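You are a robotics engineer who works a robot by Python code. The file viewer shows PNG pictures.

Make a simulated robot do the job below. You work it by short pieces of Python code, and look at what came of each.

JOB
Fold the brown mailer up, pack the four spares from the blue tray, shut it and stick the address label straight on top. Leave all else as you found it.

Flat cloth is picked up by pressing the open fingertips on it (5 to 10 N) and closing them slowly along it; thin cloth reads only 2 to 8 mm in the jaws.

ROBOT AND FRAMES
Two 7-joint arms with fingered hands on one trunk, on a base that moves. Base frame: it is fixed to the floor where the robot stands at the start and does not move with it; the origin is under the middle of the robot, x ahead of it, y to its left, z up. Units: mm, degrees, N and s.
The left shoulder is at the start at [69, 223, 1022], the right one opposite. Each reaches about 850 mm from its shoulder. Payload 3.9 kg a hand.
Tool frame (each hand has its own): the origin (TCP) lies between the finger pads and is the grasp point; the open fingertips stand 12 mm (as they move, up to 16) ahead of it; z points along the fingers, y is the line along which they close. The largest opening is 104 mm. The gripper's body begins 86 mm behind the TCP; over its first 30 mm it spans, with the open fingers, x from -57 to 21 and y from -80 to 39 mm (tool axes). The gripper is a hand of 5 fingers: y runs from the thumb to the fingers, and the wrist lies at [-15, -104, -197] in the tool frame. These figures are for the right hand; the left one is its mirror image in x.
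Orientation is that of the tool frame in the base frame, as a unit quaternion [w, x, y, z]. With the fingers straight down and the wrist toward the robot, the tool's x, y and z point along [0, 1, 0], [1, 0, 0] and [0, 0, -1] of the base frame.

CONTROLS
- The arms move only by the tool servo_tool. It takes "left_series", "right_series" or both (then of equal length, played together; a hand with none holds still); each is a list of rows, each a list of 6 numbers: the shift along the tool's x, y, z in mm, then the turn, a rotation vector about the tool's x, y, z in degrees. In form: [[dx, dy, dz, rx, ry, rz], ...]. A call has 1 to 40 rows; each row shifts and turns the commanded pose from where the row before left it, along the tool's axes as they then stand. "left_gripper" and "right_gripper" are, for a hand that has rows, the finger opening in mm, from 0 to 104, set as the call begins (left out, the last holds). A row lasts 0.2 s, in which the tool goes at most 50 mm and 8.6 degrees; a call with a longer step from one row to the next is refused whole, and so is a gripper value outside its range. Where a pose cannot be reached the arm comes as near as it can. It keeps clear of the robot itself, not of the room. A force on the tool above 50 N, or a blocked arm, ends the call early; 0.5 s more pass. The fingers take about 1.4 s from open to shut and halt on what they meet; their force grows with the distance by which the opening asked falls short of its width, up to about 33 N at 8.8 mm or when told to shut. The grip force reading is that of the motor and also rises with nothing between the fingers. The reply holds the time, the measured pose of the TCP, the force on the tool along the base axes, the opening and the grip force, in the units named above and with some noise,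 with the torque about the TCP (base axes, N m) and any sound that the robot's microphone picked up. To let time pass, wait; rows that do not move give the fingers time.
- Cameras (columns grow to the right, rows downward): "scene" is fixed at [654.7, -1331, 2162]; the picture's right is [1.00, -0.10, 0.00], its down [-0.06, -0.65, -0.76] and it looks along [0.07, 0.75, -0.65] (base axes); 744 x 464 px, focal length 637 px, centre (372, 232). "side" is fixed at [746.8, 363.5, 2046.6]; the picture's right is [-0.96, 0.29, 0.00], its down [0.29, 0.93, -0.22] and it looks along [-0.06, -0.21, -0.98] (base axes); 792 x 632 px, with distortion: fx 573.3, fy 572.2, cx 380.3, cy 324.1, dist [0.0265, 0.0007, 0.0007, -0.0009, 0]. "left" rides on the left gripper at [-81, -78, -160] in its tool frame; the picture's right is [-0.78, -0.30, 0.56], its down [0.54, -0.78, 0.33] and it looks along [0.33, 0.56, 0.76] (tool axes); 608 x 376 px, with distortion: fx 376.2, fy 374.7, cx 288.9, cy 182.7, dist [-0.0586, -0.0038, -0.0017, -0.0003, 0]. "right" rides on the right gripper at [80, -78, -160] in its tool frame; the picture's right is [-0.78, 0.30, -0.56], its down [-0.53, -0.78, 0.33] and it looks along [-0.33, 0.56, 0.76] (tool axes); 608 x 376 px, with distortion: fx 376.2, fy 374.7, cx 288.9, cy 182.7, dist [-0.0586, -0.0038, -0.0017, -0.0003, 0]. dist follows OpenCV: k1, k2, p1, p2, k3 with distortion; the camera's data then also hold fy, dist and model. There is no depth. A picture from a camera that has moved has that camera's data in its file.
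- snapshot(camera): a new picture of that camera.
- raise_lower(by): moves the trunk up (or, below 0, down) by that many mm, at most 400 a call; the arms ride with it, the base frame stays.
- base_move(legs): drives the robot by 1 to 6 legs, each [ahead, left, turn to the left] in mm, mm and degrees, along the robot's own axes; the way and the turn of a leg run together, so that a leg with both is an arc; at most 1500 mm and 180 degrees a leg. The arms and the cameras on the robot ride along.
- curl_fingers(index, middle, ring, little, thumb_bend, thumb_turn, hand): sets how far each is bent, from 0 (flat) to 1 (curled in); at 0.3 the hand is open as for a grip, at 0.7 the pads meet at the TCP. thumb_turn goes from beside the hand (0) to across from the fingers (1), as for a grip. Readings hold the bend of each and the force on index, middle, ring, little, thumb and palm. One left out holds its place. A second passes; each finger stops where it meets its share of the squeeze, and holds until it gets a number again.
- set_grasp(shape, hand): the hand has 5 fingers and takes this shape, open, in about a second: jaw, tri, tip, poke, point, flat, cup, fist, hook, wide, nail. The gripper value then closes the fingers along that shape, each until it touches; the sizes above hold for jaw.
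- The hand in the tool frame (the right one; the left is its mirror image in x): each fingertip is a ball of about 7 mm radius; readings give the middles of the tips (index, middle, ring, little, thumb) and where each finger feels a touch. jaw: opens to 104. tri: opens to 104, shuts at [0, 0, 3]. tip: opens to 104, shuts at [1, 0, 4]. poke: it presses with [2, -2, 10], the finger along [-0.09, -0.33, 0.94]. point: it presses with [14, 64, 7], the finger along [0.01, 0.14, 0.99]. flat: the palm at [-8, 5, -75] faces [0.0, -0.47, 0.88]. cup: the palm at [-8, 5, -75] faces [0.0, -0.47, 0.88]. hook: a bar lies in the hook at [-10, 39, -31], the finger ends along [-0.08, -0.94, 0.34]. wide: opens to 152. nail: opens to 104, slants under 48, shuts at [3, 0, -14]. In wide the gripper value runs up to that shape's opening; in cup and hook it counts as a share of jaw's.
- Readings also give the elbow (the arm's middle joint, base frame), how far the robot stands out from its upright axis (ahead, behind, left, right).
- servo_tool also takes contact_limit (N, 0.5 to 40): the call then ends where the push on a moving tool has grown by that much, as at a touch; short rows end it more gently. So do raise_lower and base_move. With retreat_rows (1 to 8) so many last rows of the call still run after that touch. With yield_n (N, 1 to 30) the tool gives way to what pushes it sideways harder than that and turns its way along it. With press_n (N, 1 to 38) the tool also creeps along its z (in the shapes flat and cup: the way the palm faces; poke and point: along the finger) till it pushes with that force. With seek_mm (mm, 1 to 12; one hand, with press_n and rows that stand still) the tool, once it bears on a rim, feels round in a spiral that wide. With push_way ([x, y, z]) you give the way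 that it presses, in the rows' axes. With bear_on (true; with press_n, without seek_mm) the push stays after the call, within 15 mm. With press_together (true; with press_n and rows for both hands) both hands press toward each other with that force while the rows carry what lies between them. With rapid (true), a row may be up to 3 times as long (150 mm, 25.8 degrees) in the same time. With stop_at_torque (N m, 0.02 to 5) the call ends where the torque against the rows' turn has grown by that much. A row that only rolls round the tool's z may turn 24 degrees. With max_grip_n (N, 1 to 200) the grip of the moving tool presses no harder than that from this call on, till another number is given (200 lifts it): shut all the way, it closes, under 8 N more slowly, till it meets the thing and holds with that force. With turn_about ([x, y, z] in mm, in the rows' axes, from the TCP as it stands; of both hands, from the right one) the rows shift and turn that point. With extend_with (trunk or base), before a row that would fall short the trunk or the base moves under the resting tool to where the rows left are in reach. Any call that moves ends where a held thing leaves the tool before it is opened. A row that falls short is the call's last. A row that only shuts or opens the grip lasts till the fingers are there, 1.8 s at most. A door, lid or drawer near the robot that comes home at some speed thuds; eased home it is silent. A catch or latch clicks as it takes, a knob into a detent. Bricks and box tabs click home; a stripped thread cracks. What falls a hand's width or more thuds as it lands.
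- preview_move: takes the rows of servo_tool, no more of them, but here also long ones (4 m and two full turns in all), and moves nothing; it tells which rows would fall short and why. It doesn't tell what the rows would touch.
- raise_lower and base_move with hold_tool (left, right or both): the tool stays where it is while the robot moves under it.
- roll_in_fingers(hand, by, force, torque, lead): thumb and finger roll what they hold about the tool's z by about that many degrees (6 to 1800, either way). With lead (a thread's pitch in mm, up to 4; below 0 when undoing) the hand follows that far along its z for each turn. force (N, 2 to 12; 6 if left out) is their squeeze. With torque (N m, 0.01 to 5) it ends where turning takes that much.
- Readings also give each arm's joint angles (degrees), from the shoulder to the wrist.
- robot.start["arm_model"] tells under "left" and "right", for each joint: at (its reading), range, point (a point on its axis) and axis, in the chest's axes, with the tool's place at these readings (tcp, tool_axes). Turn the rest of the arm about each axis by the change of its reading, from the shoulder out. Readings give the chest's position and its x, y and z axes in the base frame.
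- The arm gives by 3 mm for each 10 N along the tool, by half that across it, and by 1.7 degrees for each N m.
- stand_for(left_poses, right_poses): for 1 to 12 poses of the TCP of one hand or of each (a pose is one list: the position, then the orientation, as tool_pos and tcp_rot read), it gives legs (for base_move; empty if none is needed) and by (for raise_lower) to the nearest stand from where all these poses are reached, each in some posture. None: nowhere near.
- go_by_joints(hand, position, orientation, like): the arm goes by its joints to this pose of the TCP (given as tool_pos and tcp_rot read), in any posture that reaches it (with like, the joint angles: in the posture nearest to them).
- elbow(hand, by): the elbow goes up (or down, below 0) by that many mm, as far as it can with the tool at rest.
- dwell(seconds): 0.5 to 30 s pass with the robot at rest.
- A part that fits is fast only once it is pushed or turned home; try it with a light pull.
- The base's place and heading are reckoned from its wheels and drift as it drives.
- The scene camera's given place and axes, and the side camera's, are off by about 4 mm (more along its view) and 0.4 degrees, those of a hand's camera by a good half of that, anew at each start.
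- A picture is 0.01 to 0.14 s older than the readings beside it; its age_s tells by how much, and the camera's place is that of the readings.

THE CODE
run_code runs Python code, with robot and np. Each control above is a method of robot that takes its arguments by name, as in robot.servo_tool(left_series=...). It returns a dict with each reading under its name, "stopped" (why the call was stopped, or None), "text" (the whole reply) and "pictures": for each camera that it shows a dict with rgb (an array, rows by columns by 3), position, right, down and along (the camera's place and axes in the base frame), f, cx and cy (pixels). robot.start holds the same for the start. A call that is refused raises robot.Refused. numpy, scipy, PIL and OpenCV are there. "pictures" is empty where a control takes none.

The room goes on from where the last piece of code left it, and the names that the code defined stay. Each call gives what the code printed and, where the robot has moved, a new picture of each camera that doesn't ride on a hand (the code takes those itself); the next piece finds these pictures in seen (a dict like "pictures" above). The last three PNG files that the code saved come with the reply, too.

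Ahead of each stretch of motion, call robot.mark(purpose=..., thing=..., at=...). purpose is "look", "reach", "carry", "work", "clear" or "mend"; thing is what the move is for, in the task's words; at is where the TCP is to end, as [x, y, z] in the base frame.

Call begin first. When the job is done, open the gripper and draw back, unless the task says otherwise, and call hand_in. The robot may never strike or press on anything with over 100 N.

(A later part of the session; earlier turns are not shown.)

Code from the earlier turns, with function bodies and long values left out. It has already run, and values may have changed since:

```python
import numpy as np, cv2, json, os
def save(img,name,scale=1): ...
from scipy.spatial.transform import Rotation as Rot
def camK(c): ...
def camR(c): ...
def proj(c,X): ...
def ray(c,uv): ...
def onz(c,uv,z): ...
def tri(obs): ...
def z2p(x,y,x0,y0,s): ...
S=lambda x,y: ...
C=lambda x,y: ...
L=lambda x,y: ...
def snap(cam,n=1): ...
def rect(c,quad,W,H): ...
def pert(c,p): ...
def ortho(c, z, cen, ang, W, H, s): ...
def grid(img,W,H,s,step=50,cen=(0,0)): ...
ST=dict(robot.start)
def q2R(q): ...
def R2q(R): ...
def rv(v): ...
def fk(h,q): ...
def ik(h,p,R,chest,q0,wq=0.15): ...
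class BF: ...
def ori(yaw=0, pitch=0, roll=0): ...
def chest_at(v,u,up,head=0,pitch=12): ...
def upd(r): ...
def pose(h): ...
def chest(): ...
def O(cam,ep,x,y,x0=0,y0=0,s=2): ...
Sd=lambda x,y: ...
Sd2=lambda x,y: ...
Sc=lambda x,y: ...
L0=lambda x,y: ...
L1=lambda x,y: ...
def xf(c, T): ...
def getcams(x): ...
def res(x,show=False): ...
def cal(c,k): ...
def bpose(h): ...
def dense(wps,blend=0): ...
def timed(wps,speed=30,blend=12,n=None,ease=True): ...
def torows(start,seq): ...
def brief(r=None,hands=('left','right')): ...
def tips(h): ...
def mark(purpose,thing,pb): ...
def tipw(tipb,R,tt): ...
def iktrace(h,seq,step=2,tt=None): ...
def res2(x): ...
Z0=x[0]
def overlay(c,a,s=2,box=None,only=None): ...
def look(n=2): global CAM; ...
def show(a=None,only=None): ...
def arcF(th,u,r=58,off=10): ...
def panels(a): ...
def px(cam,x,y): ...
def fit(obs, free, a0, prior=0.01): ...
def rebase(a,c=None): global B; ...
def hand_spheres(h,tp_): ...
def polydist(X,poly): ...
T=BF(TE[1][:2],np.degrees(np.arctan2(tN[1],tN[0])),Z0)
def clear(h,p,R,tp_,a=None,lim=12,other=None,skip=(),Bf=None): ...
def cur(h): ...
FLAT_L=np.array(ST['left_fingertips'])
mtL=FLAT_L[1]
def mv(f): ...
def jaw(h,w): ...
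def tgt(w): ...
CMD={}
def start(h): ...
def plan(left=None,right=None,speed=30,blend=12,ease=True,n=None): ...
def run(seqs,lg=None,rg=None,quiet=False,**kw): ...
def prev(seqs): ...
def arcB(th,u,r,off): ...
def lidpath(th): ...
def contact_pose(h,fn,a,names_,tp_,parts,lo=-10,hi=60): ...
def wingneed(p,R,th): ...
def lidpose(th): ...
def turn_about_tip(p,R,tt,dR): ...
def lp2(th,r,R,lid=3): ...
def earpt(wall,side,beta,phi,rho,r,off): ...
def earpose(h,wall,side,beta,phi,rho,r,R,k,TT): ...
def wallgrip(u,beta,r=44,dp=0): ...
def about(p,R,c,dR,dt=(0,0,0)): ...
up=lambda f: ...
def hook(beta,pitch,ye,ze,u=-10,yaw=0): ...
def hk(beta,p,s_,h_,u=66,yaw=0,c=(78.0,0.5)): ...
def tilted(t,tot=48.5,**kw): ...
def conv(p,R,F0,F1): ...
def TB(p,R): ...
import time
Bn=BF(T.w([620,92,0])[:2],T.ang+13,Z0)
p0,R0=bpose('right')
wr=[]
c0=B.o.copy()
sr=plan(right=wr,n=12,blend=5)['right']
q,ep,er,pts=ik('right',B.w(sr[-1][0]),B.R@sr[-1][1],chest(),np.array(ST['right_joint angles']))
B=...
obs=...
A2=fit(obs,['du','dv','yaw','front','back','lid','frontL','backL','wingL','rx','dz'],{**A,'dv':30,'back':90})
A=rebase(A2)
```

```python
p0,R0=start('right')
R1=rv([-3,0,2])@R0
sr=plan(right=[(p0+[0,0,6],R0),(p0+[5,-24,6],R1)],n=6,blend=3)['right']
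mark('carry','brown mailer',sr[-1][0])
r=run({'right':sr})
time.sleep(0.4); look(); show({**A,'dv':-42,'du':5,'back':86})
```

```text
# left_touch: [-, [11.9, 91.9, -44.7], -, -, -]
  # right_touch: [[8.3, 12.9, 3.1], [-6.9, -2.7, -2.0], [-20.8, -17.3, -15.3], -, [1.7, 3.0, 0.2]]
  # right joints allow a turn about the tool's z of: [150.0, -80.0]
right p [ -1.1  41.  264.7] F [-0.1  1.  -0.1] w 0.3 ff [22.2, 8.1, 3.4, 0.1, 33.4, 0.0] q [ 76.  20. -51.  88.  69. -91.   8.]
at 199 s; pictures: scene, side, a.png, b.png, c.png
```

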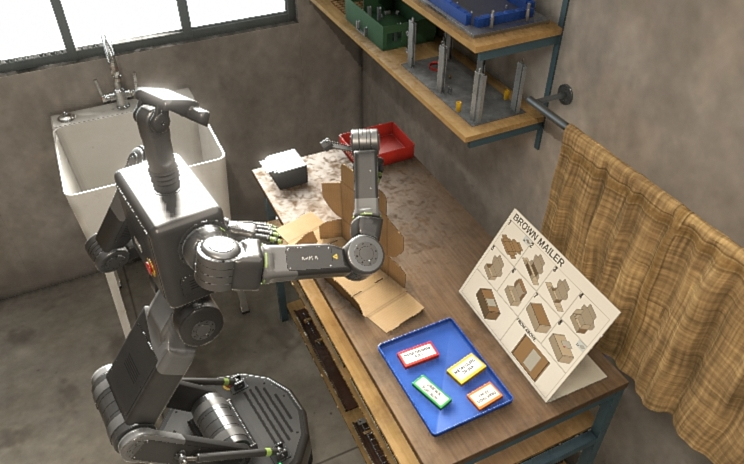

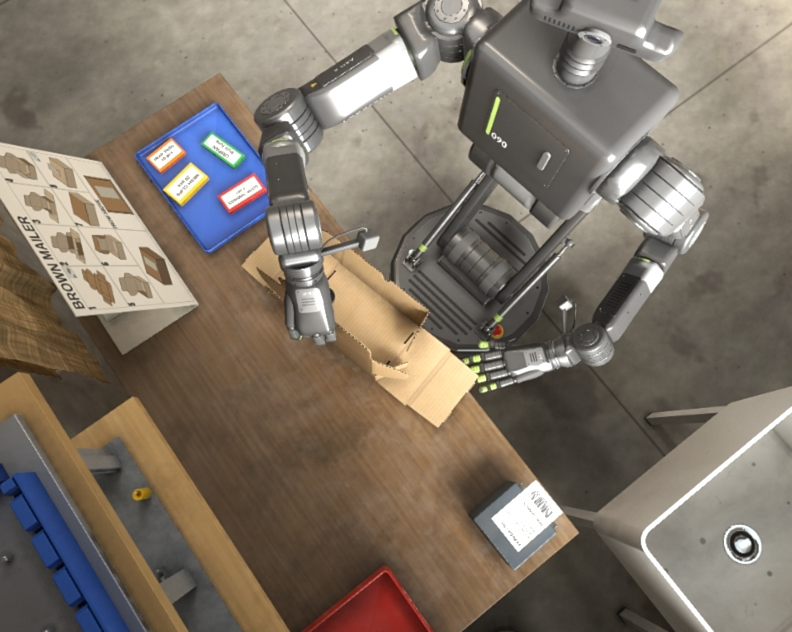

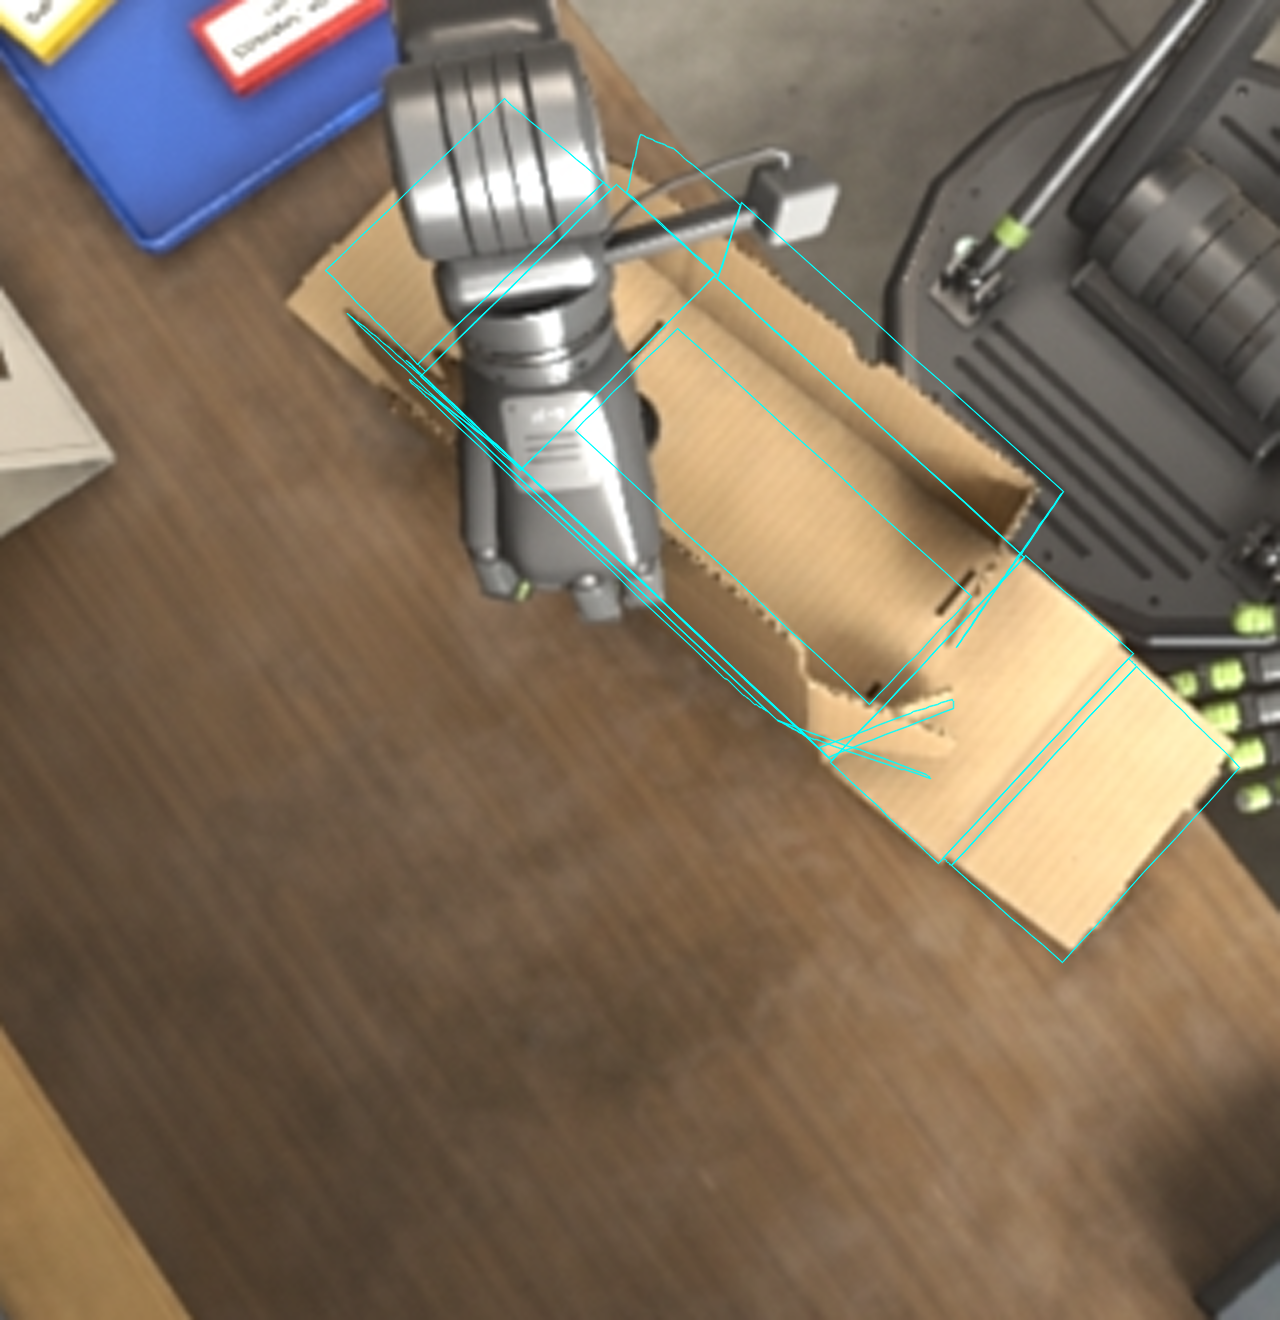

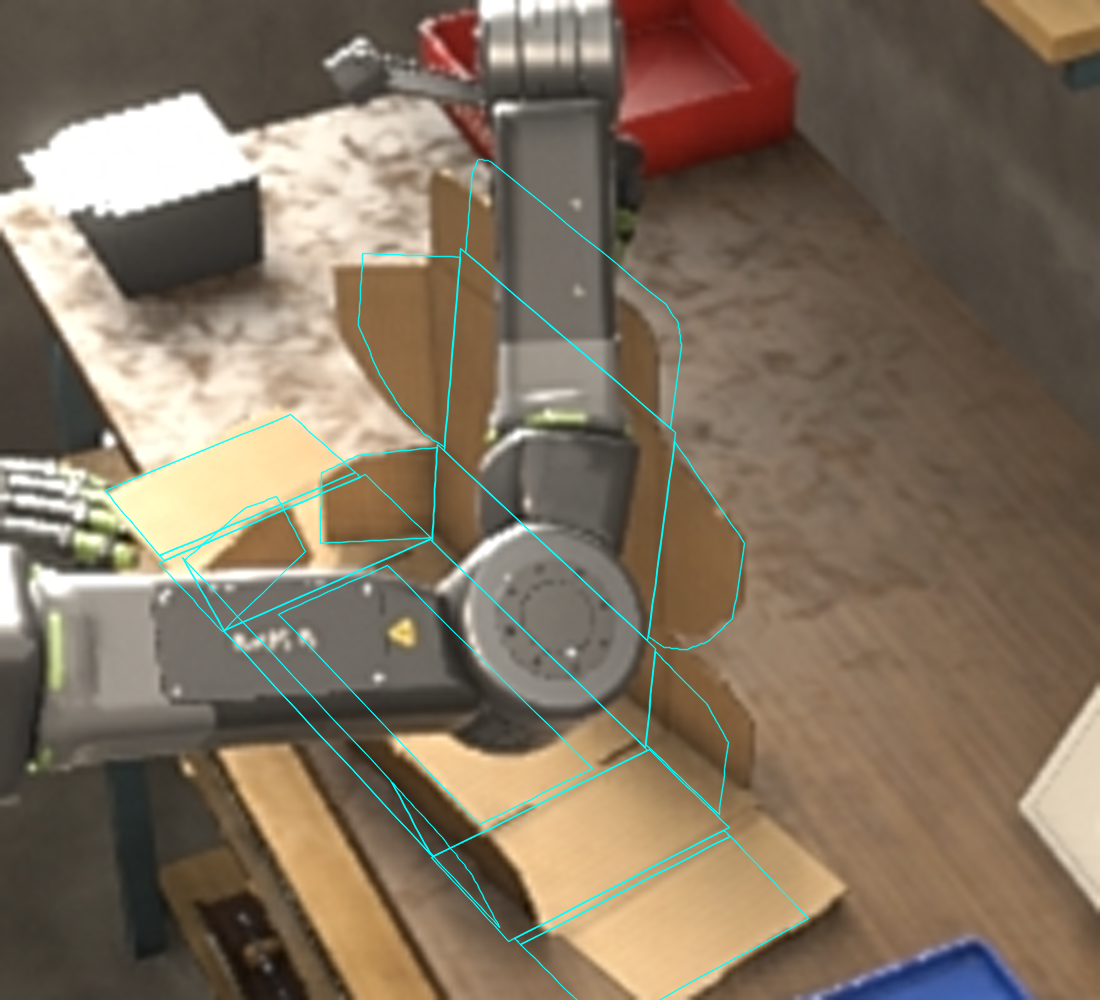

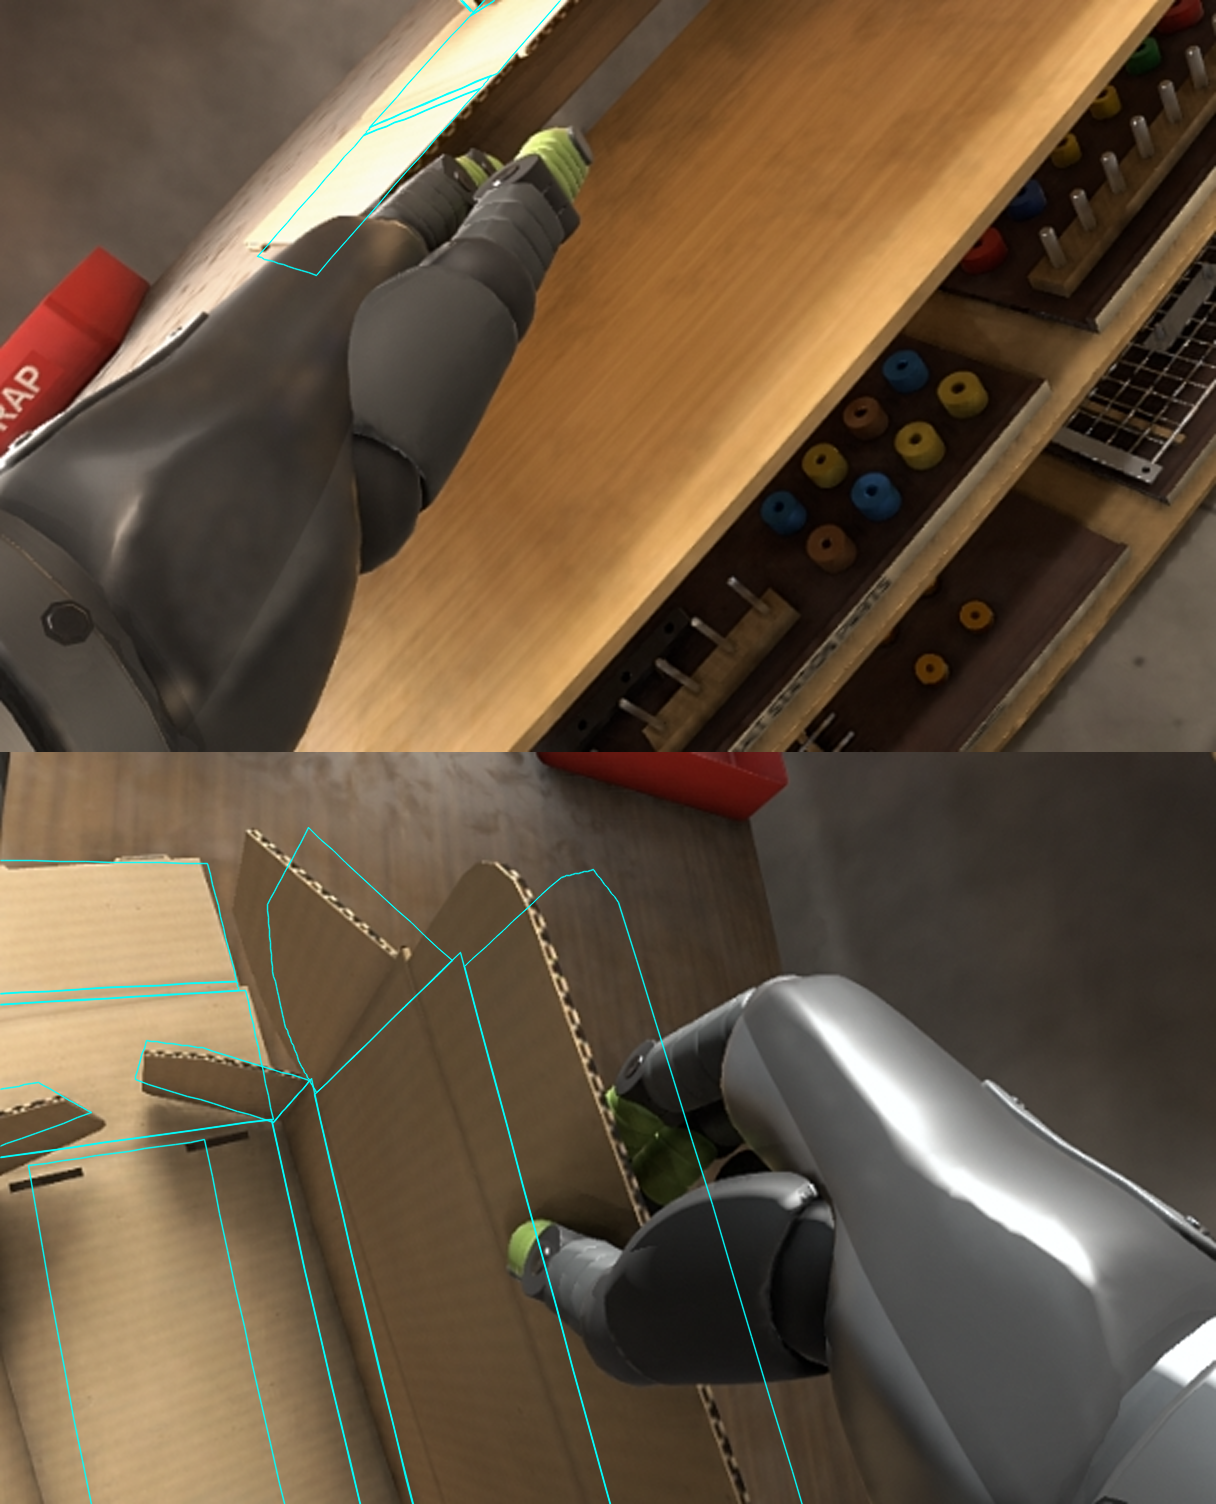

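```python
obs=[('side','inL',1,1237,748),('side','inL',2,1070,950),('side','sideL',2,938,862),('side','sideL',1,1130,640),('side','front',3,1035,488),('side','frontL',1,947,645),('side','inR',2,287,303),('side','slots',0,955,592),
('scene','inR',2,847,887),('scene','inL',1,107,490),('scene','inL',2,293,413),('scene','sideR',2,757,803),
('right','lid',3,408,949),('right','wingL',5,248,830),('right','slots',3,217,1141),('right','slots',0,46,1180),('right','sideL',2,248,987),('right','inL',2,199,859),('right','backL',1,141,1090),('right','frontL',1,105,1124)]
A2=fit(obs,['du','dv','yaw','front','back','lid','frontL','backL','wingL','rx','dz'],{**A,'dv':-30,'back':90})
A=rebase(A2); print('centre T',T.l(B.o),'rel',B.ang-T.ang)
print(T.l(B.w(panels(A)['inL'])))
print(tips('right')); print(bpose('right'),start('right')[0])
print(tips('left'))
show(A)
```

```text
{'front': 75.1, 'du': 10.2, 'dv': -30.1, 'yaw': 3.5, 'back': 86.4, 'lid': 5.8, 'frontL': 81.0, 'frontR': 0, 'rx': 0.4, 'dz': 4.7, 'wingL': 24.9, 'backL': 66.3, 'ry': 0, 'sideL': 0, 'sideR': 0, 'inL': 0}
res [1.3 0.9 0.4 2.8 0.5 1.8 0.5 0.3 0.8 1.7 1.8 0.9 0.8 0.1 0.3 2.1 0.5 0.8 0.  0.5]
frame [709.2  84.3 823.7] 33.6
centre T [621.8  99.    0. ] rel 13.5
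[[442.5 -19.6   4.2]
 [367.4 -34.6   4.2]
 [334.5 102.5   5.2]
 [408.2 123.3   5.2]]
[[-21.3  78.4 263.7]
 [ -2.2  82.  272.3]
 [ 20.   82.7 285.1]
 [  7.1 119.6 272.9]
 [-10.5  68.2 263.9]]
(array([ -7. ,  71.7, 264.7]), array([[-0.7, -0.7,  0. ],
       [-0.7,  0.7, -0.1],
       [ 0. , -0.1, -1. ]])) [ -5.3  72.1 263.8]
[[-238.3  -79.   -16.3]
 [-247.5  -56.1  -15.6]
 [-271.2  -50.5  -16.3]
 [-304.5  -55.3  -13.5]
 [-243.2 -131.1  -10.1]]
at 199 s; pictures: a.png, b.png, c.png
```

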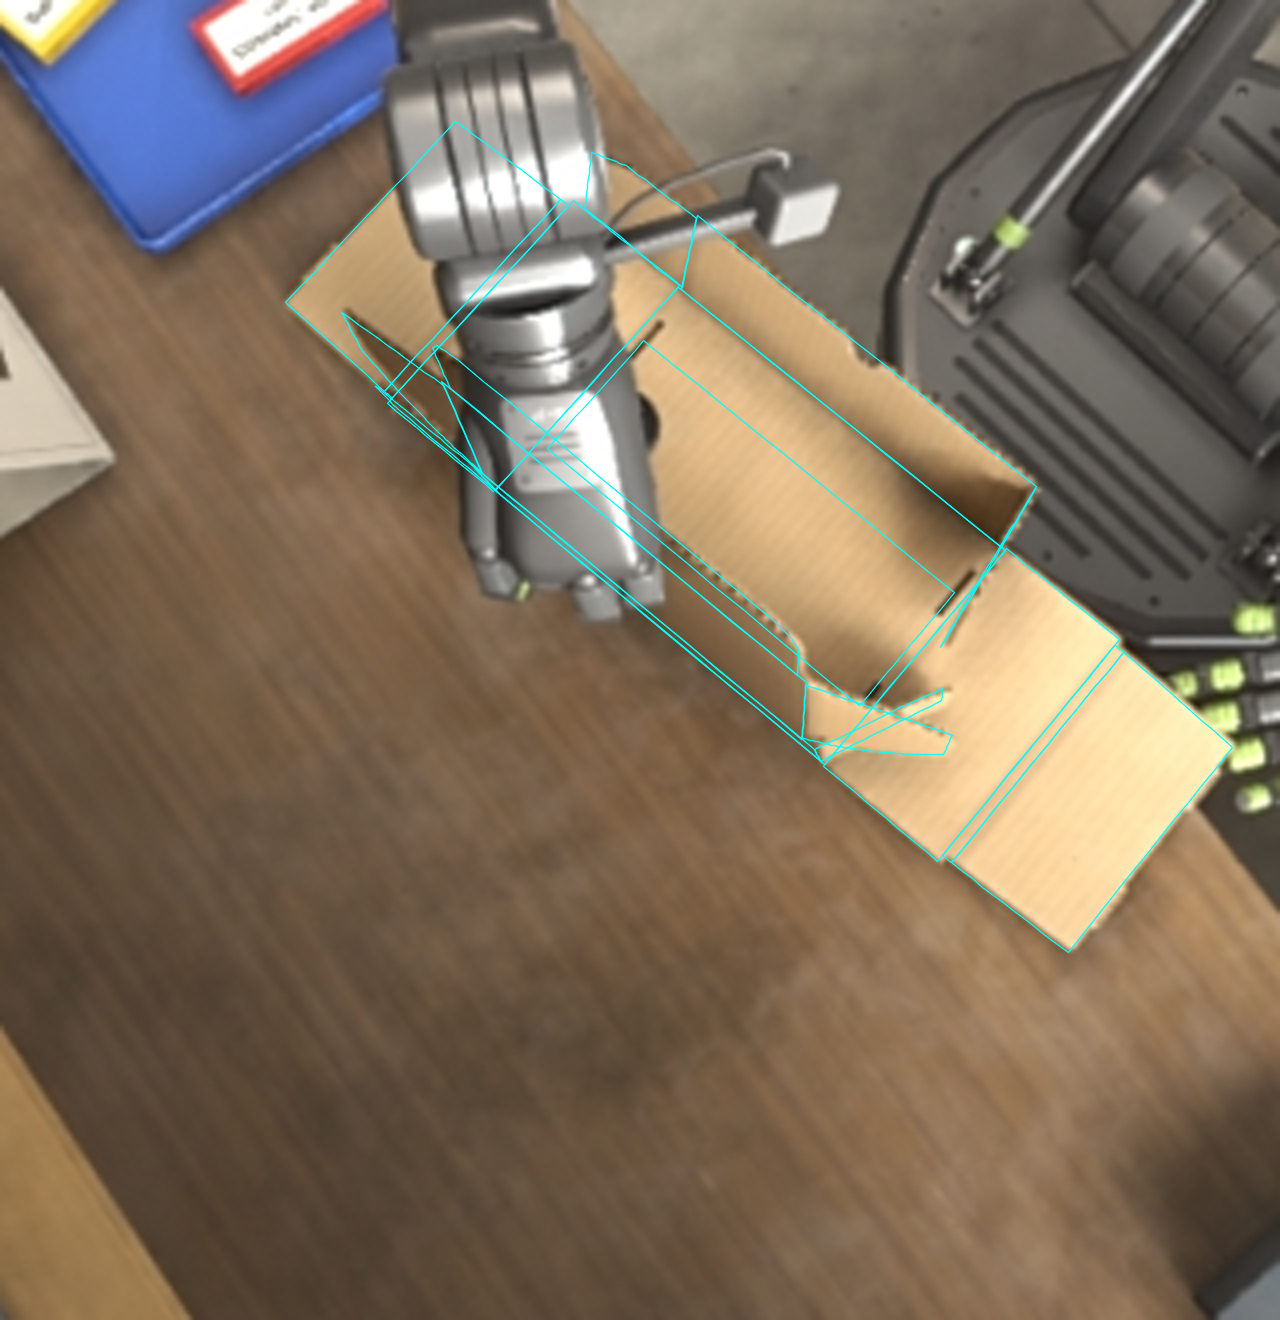

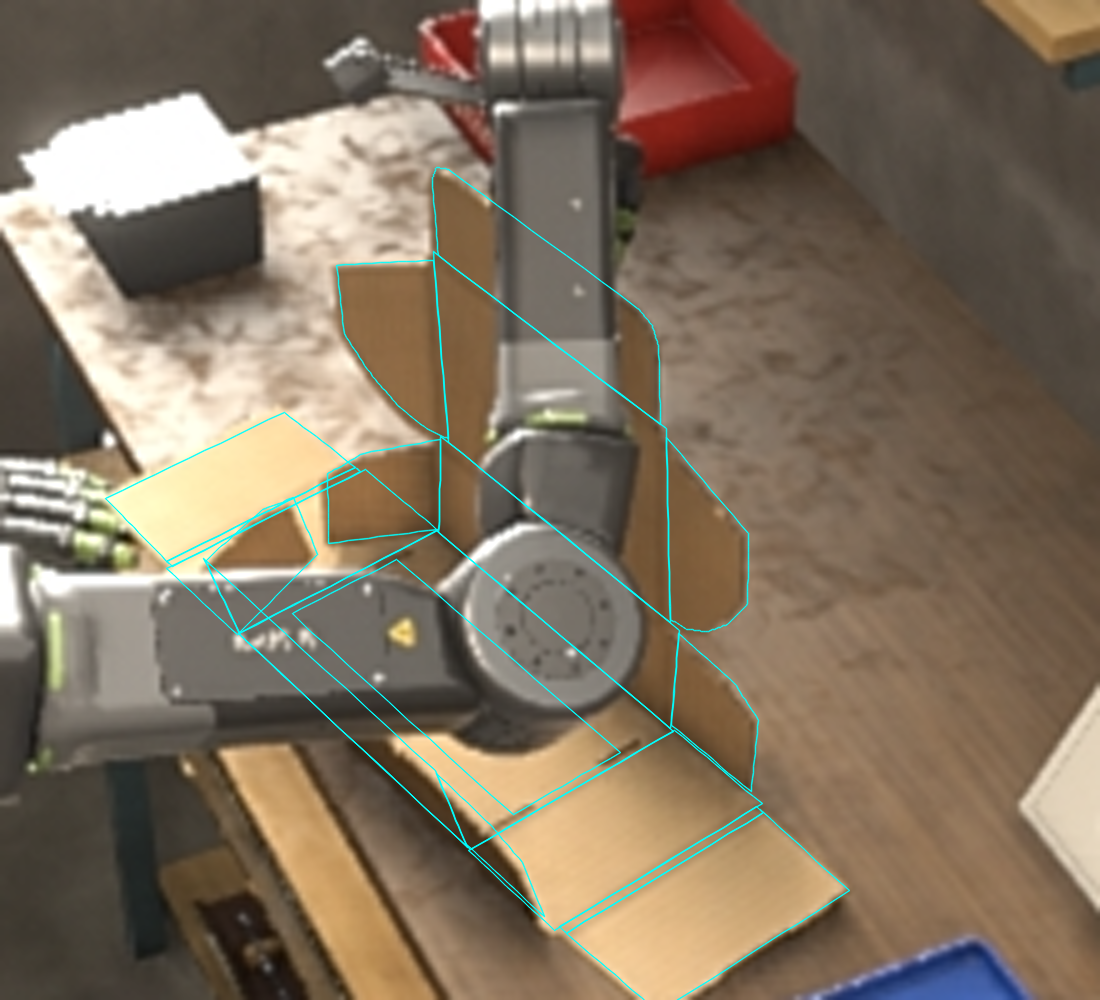

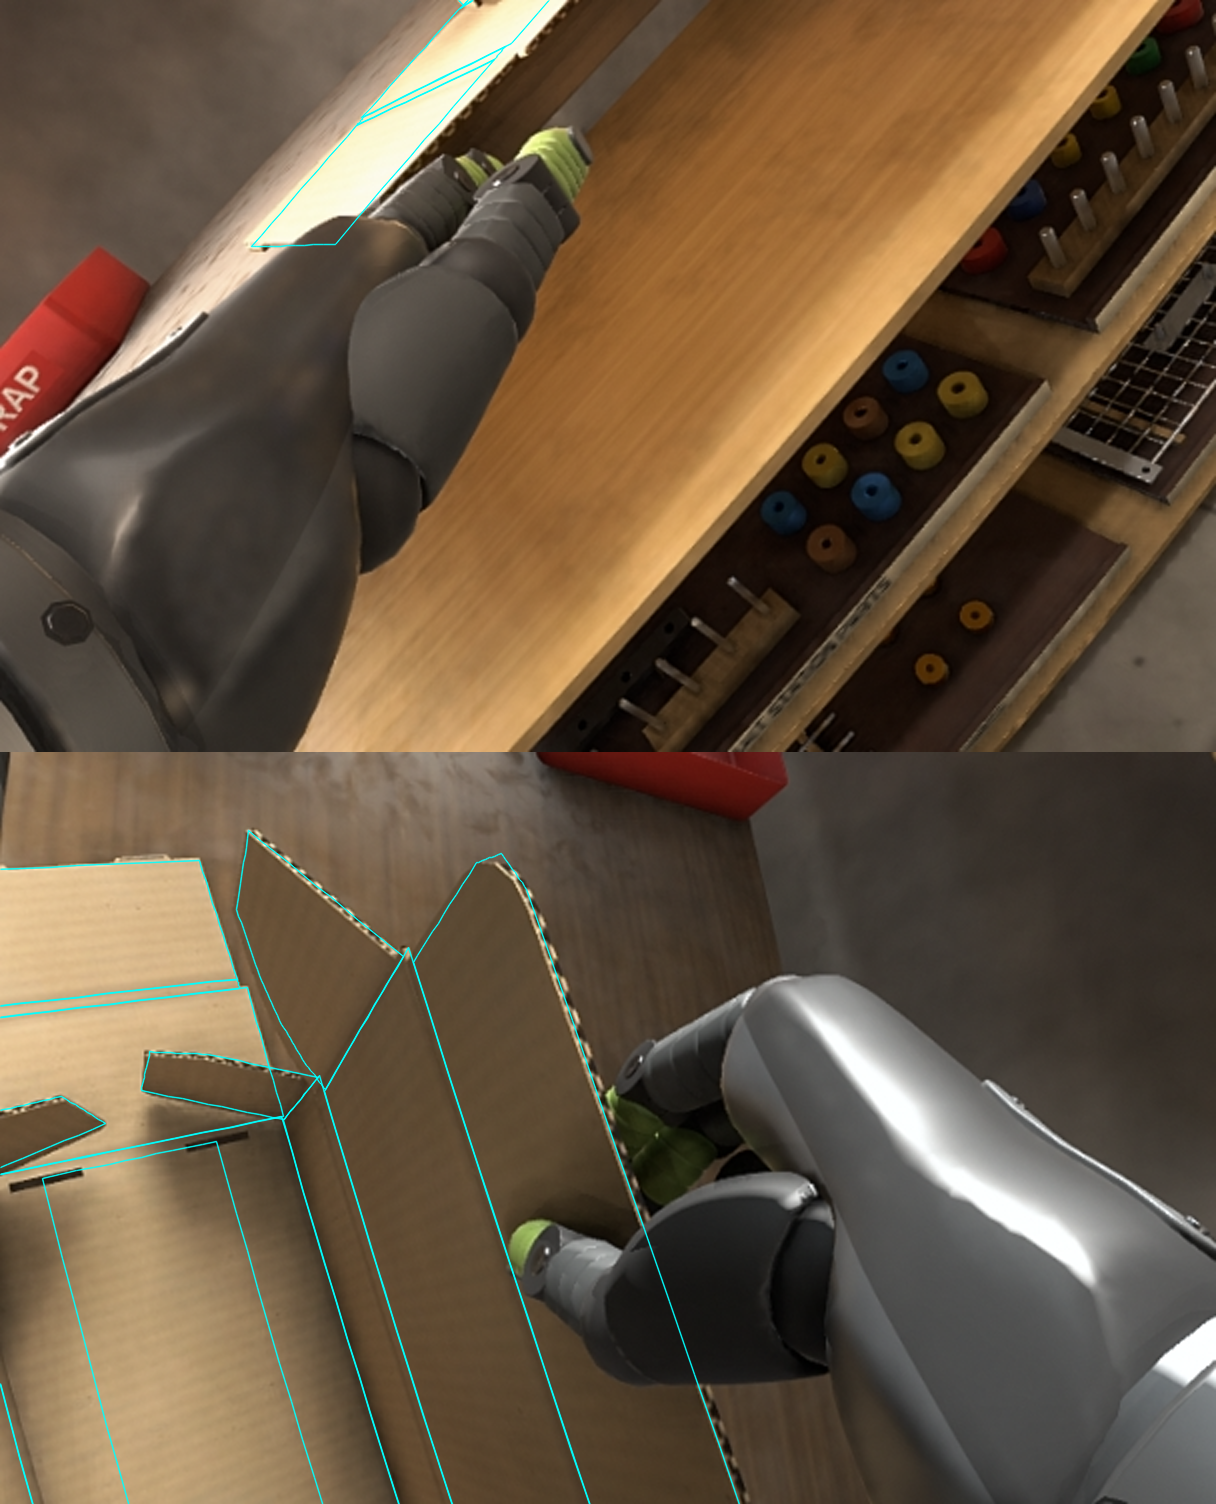

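```python
p0,R0=start('right')
R1=rv([-2,0,0])@R0
sr=plan(right=[(p0+[0,2,-6.5],R0),(np.array([-6,102,256.]),R0),(np.array([-6,127,252.]),R1)],n=7,blend=2)['right']
mark('work','brown mailer (hold it down by the lid)',sr[-1][0])
r=run({'right':sr})
r=upd(robot.servo_tool(right_series=[[0]*6]*3,press_n=6,bear_on=True)); brief(r); CMD.pop('right',None)
look(); A.update(dz=0,rx=0,back=78,lid=1); show(A)
```

```text
right off aim by [-2.9  0.7  1.3]
  # right_touch: [[8.4, 11.5, 0.6], [-5.5, -3.0, -1.8], [-21.1, -18.0, -16.2], -, [3.5, 2.5, 0.4]]
  # right joints allow a turn about the tool's z of: [130.0, -50.0]
right p [ -8.9 127.7 253.3] F [2.2 0.2 3.9] w 0.1 ff [19.8, 6.8, 7.7, 0.0, 34.3, 0.0] q [ 80.  13. -51.  69.  69. -88.  -2.]
  # left_mean force: [-0.34, 0.16, -0.17]
  # right_mean force: [1.11, -0.7, 4.14]
  # right_touch: [[7.8, 11.8, 0.5], [-6.1, -2.4, -0.9], [-20.4, -18.5, -15.2], -, [2.6, 2.4, 0.9]]
  # right joints allow a turn about the tool's z of: [130.0, -50.0]
left p [-297.  -133.8  -75. ] F [-0.2  0.2  0. ] w 0.0 ff [0.1, 0.0, 0.1, 0.0, 0.0, 0.0] q [-33.  12.  16. 118.  70. -48. -64.]
right p [ -8.9 127.1 253.4] F [1.2 0.3 5.4] w 0.1 ff [20.3, 7.4, 7.7, 0.0, 35.2, 0.0] q [ 79.  13. -51.  69.  69. -88.  -2.]
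at 202 s; pictures: scene, side, a.png, b.png, c.png
```

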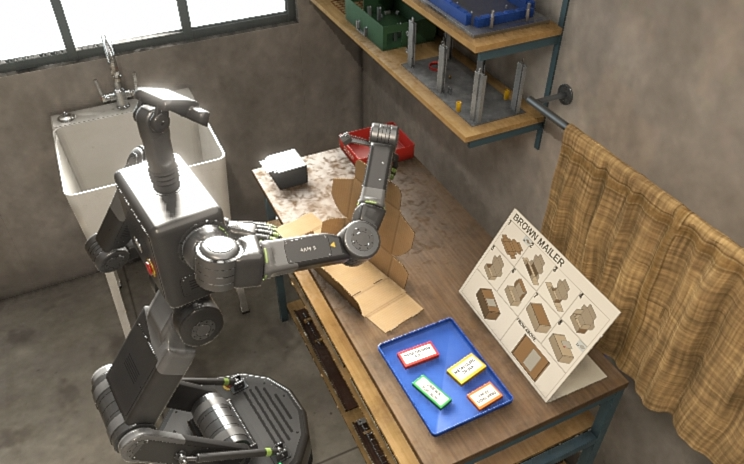

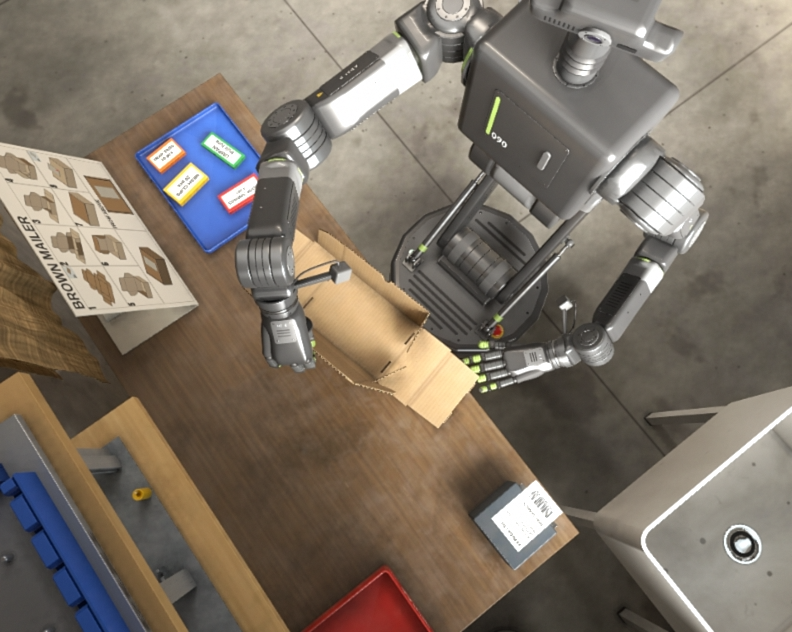

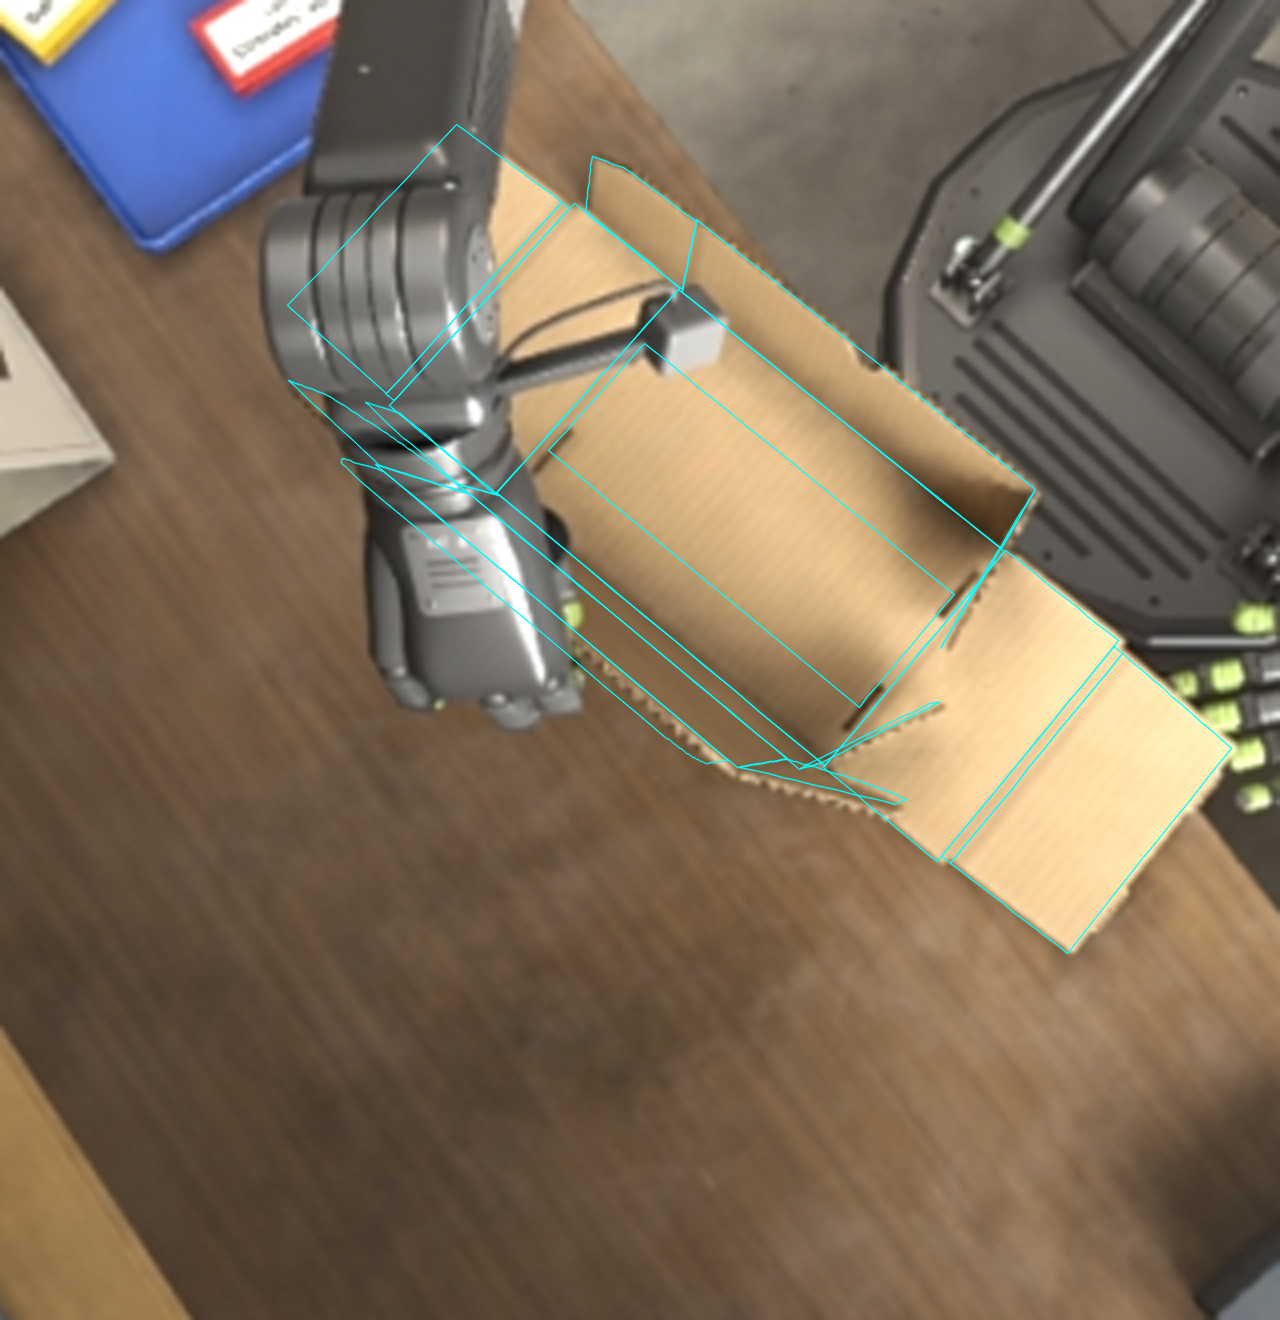

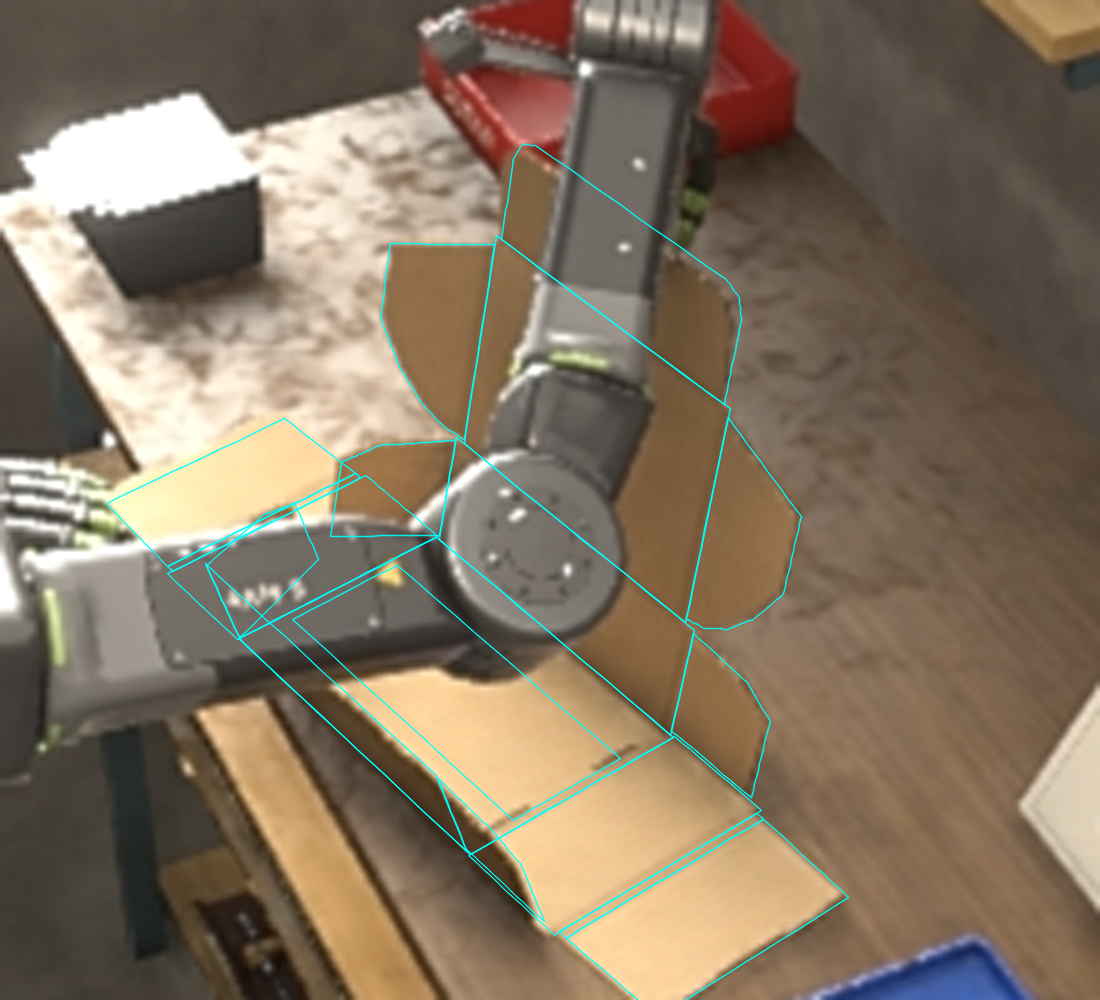

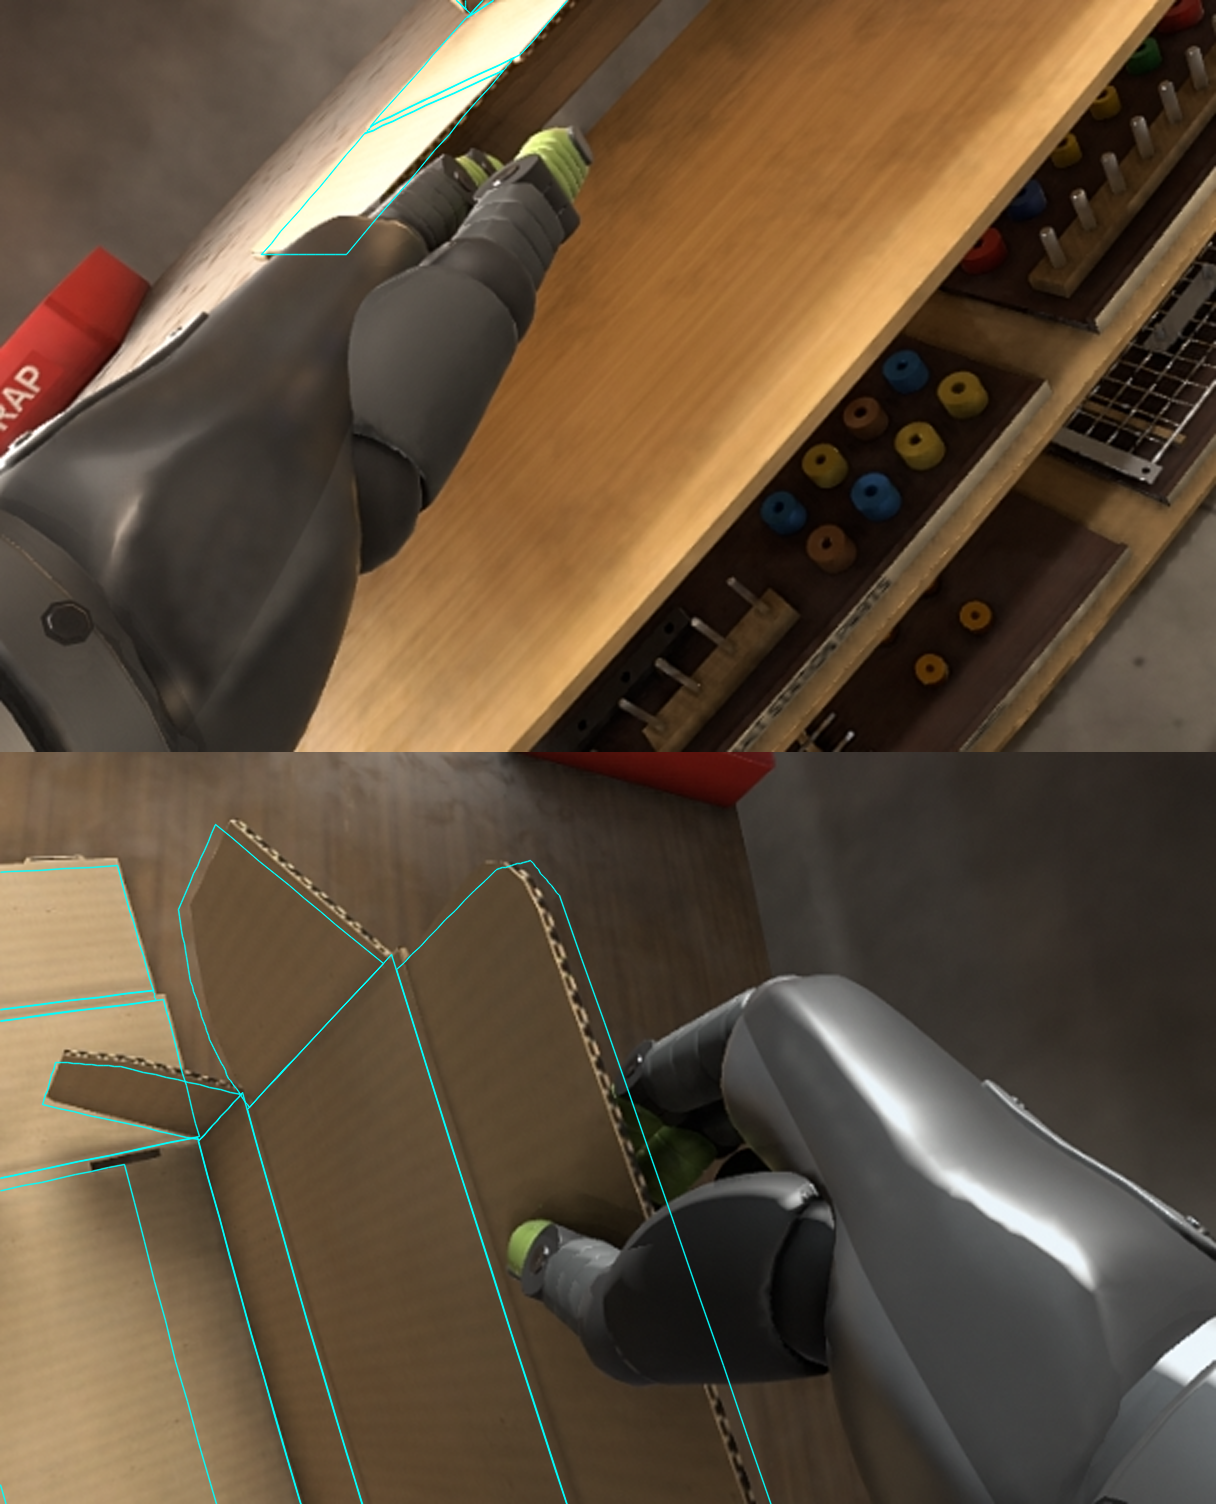

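```python
def sidept(s,alpha,r,v,off,inn=0.):
    # point on the underside normal of side flap; r measured from the side crease (straight flap), or beyond the spine when inn>0
    t=-1 if s=='L' else 1; a=np.radians(alpha)
    if inn==0:
        return np.array([t*(117.5+r*np.cos(a)+off*np.sin(a)),v,r*np.sin(a)-off*np.cos(a)])
    i1=np.radians(min(inn,90)); i2=np.radians(inn)
    x=78.5*np.cos(a)+6*np.cos(a+i1)+r*np.cos(a+i2)+off*np.sin(a+i2); z=78.5*np.sin(a)+6*np.sin(a+i1)+r*np.sin(a+i2)-off*np.cos(a+i2)
    return np.array([t*(117.5+x),v,z])
def alpha_on(h,p,R,tp_,s='L',a=None):
    nm,C_,r_=hand_spheres(h,tp_); X=C_@R.T+p
    for al in np.arange(100,-1,-1.):
        pn=panels({**(a or A),'side'+s:al})
        d=np.minimum(polydist(X,pn['side'+s]),polydist(X,pn['in'+s]))-r_-1.5
        if d.min()<=0: return al,nm[int(d.argmin())]
    return None
Rl=bpose('left')[1]; print(np.round(Rot.from_matrix(Rl@ori(-38.5,22).T).as_rotvec()*57.3,1))
W=[(6,132,-56,-39,22),(16,132,-50,-42,22),(30,133,-44,-52,22),(44,135,-28,-65,22),(58,138,-2,-77,23),(72,140,18,-84,24)]
wl=[tipw(sidept('L',al,r,v,10),ori(y,p),mtL) for al,r,v,y,p in W]
wl[0]=tipw([-247.5,-56,6],ori(-39,22),mtL)
q=np.array(ST['left_joint angles'])
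for p,R in wl:
    q,ep,er,pts=ik('left',B.w(p),B.R@R,chest(),q)
    print(np.round(p+R@mtL),alpha_on('left',p,R,FLAT_L),np.round(q),round(ep),clear('left',p,R,FLAT_L,A,skip=('sideL','inL','spineL')))
p,R=wl[-1]
print('jaw',np.round(jaw('left',104)@R.T+p),alpha_on('left',p,R,jaw('left',104)),clear('left',p,R,jaw('left',104),A,skip=('sideL','inL','spineL')))
```

```text
[ 0.2 -0.  -0.2]
[-248.  -56.    6.] (np.float64(10.0), 'middle') [-34.  16.  16. 122.  68. -47. -57.] 0 {'ring_tip/table': 9, 'middle_tip/table': 9}
[-247.  -50.   27.] (np.float64(18.0), 'middle') [-32.  20.  17. 123.  70. -51. -55.] 0 {}
[-238.  -44.   58.] (np.float64(31.0), 'index_tip') [-26.  28.  17. 122.  79. -58. -56.] 0 {}
[-222.  -28.   87.] (np.float64(43.0), 'index_tip') [-14.  40.  10. 115.  90. -64. -59.] 0 {}
[-199.   -2.  112.] (np.float64(57.0), 'middle_tip') [  5.  46.  -4. 103. 100. -70. -65.] 0 {}
[-170.   18.  130.] (np.float64(71.0), 'middle_tip') [ 19.  46. -16.  95. 104. -73. -67.] 0 {}
jaw [[-202.   -3.   90.]
 [-203.   14.   89.]
 [-206.   31.   93.]
 [-218.   45.  110.]
 [-311.   -8.   43.]] (np.float64(55.0), 'middle') {}
at 202 s; pictures: none, as the robot has not moved
```

```python
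sl=plan(left=wl,speed=16,blend=8)
print(len(sl['left']))
if prev(sl):
    mark('work','left side of the mailer',wl[-1][0])
    r=run(sl); brief(None,['right'])
    A['sideL']=71; A['backL']=80
    time.sleep(0.3); look(); show(A)
```

```text
19
every row is in reach
left off aim by [-0.6  0.8 -3.2]
  # left_touch: [-, [12.6, 112.7, -15.9], -, -, -]
  # right_touch: [[8.2, 11.8, 1.3], [-6.0, -1.5, -1.8], [-21.3, -17.2, -16.1], -, [1.9, 2.8, 0.8]]
  # left joints allow a turn about the tool's z of: [130.0, -130.0]
left p [-258.2   -1.6   65.8] F [-5.2 -1.7 -0.4] w 0.0 ff [0.1, 4.1, 0.0, 0.0, 0.0, 0.0] q [ 16.  35.  -3.  96.  94. -85. -66.]
right p [ -8.7 128.  253.3] F [1.3 1.8 6.4] w 0.2 ff [21.2, 9.5, 6.4, 0.0, 35.8, 0.1] q [ 79.  14. -51.  69.  69. -88.  -2.]
at 206 s; pictures: scene, side, a.png, b.png, c.png
```

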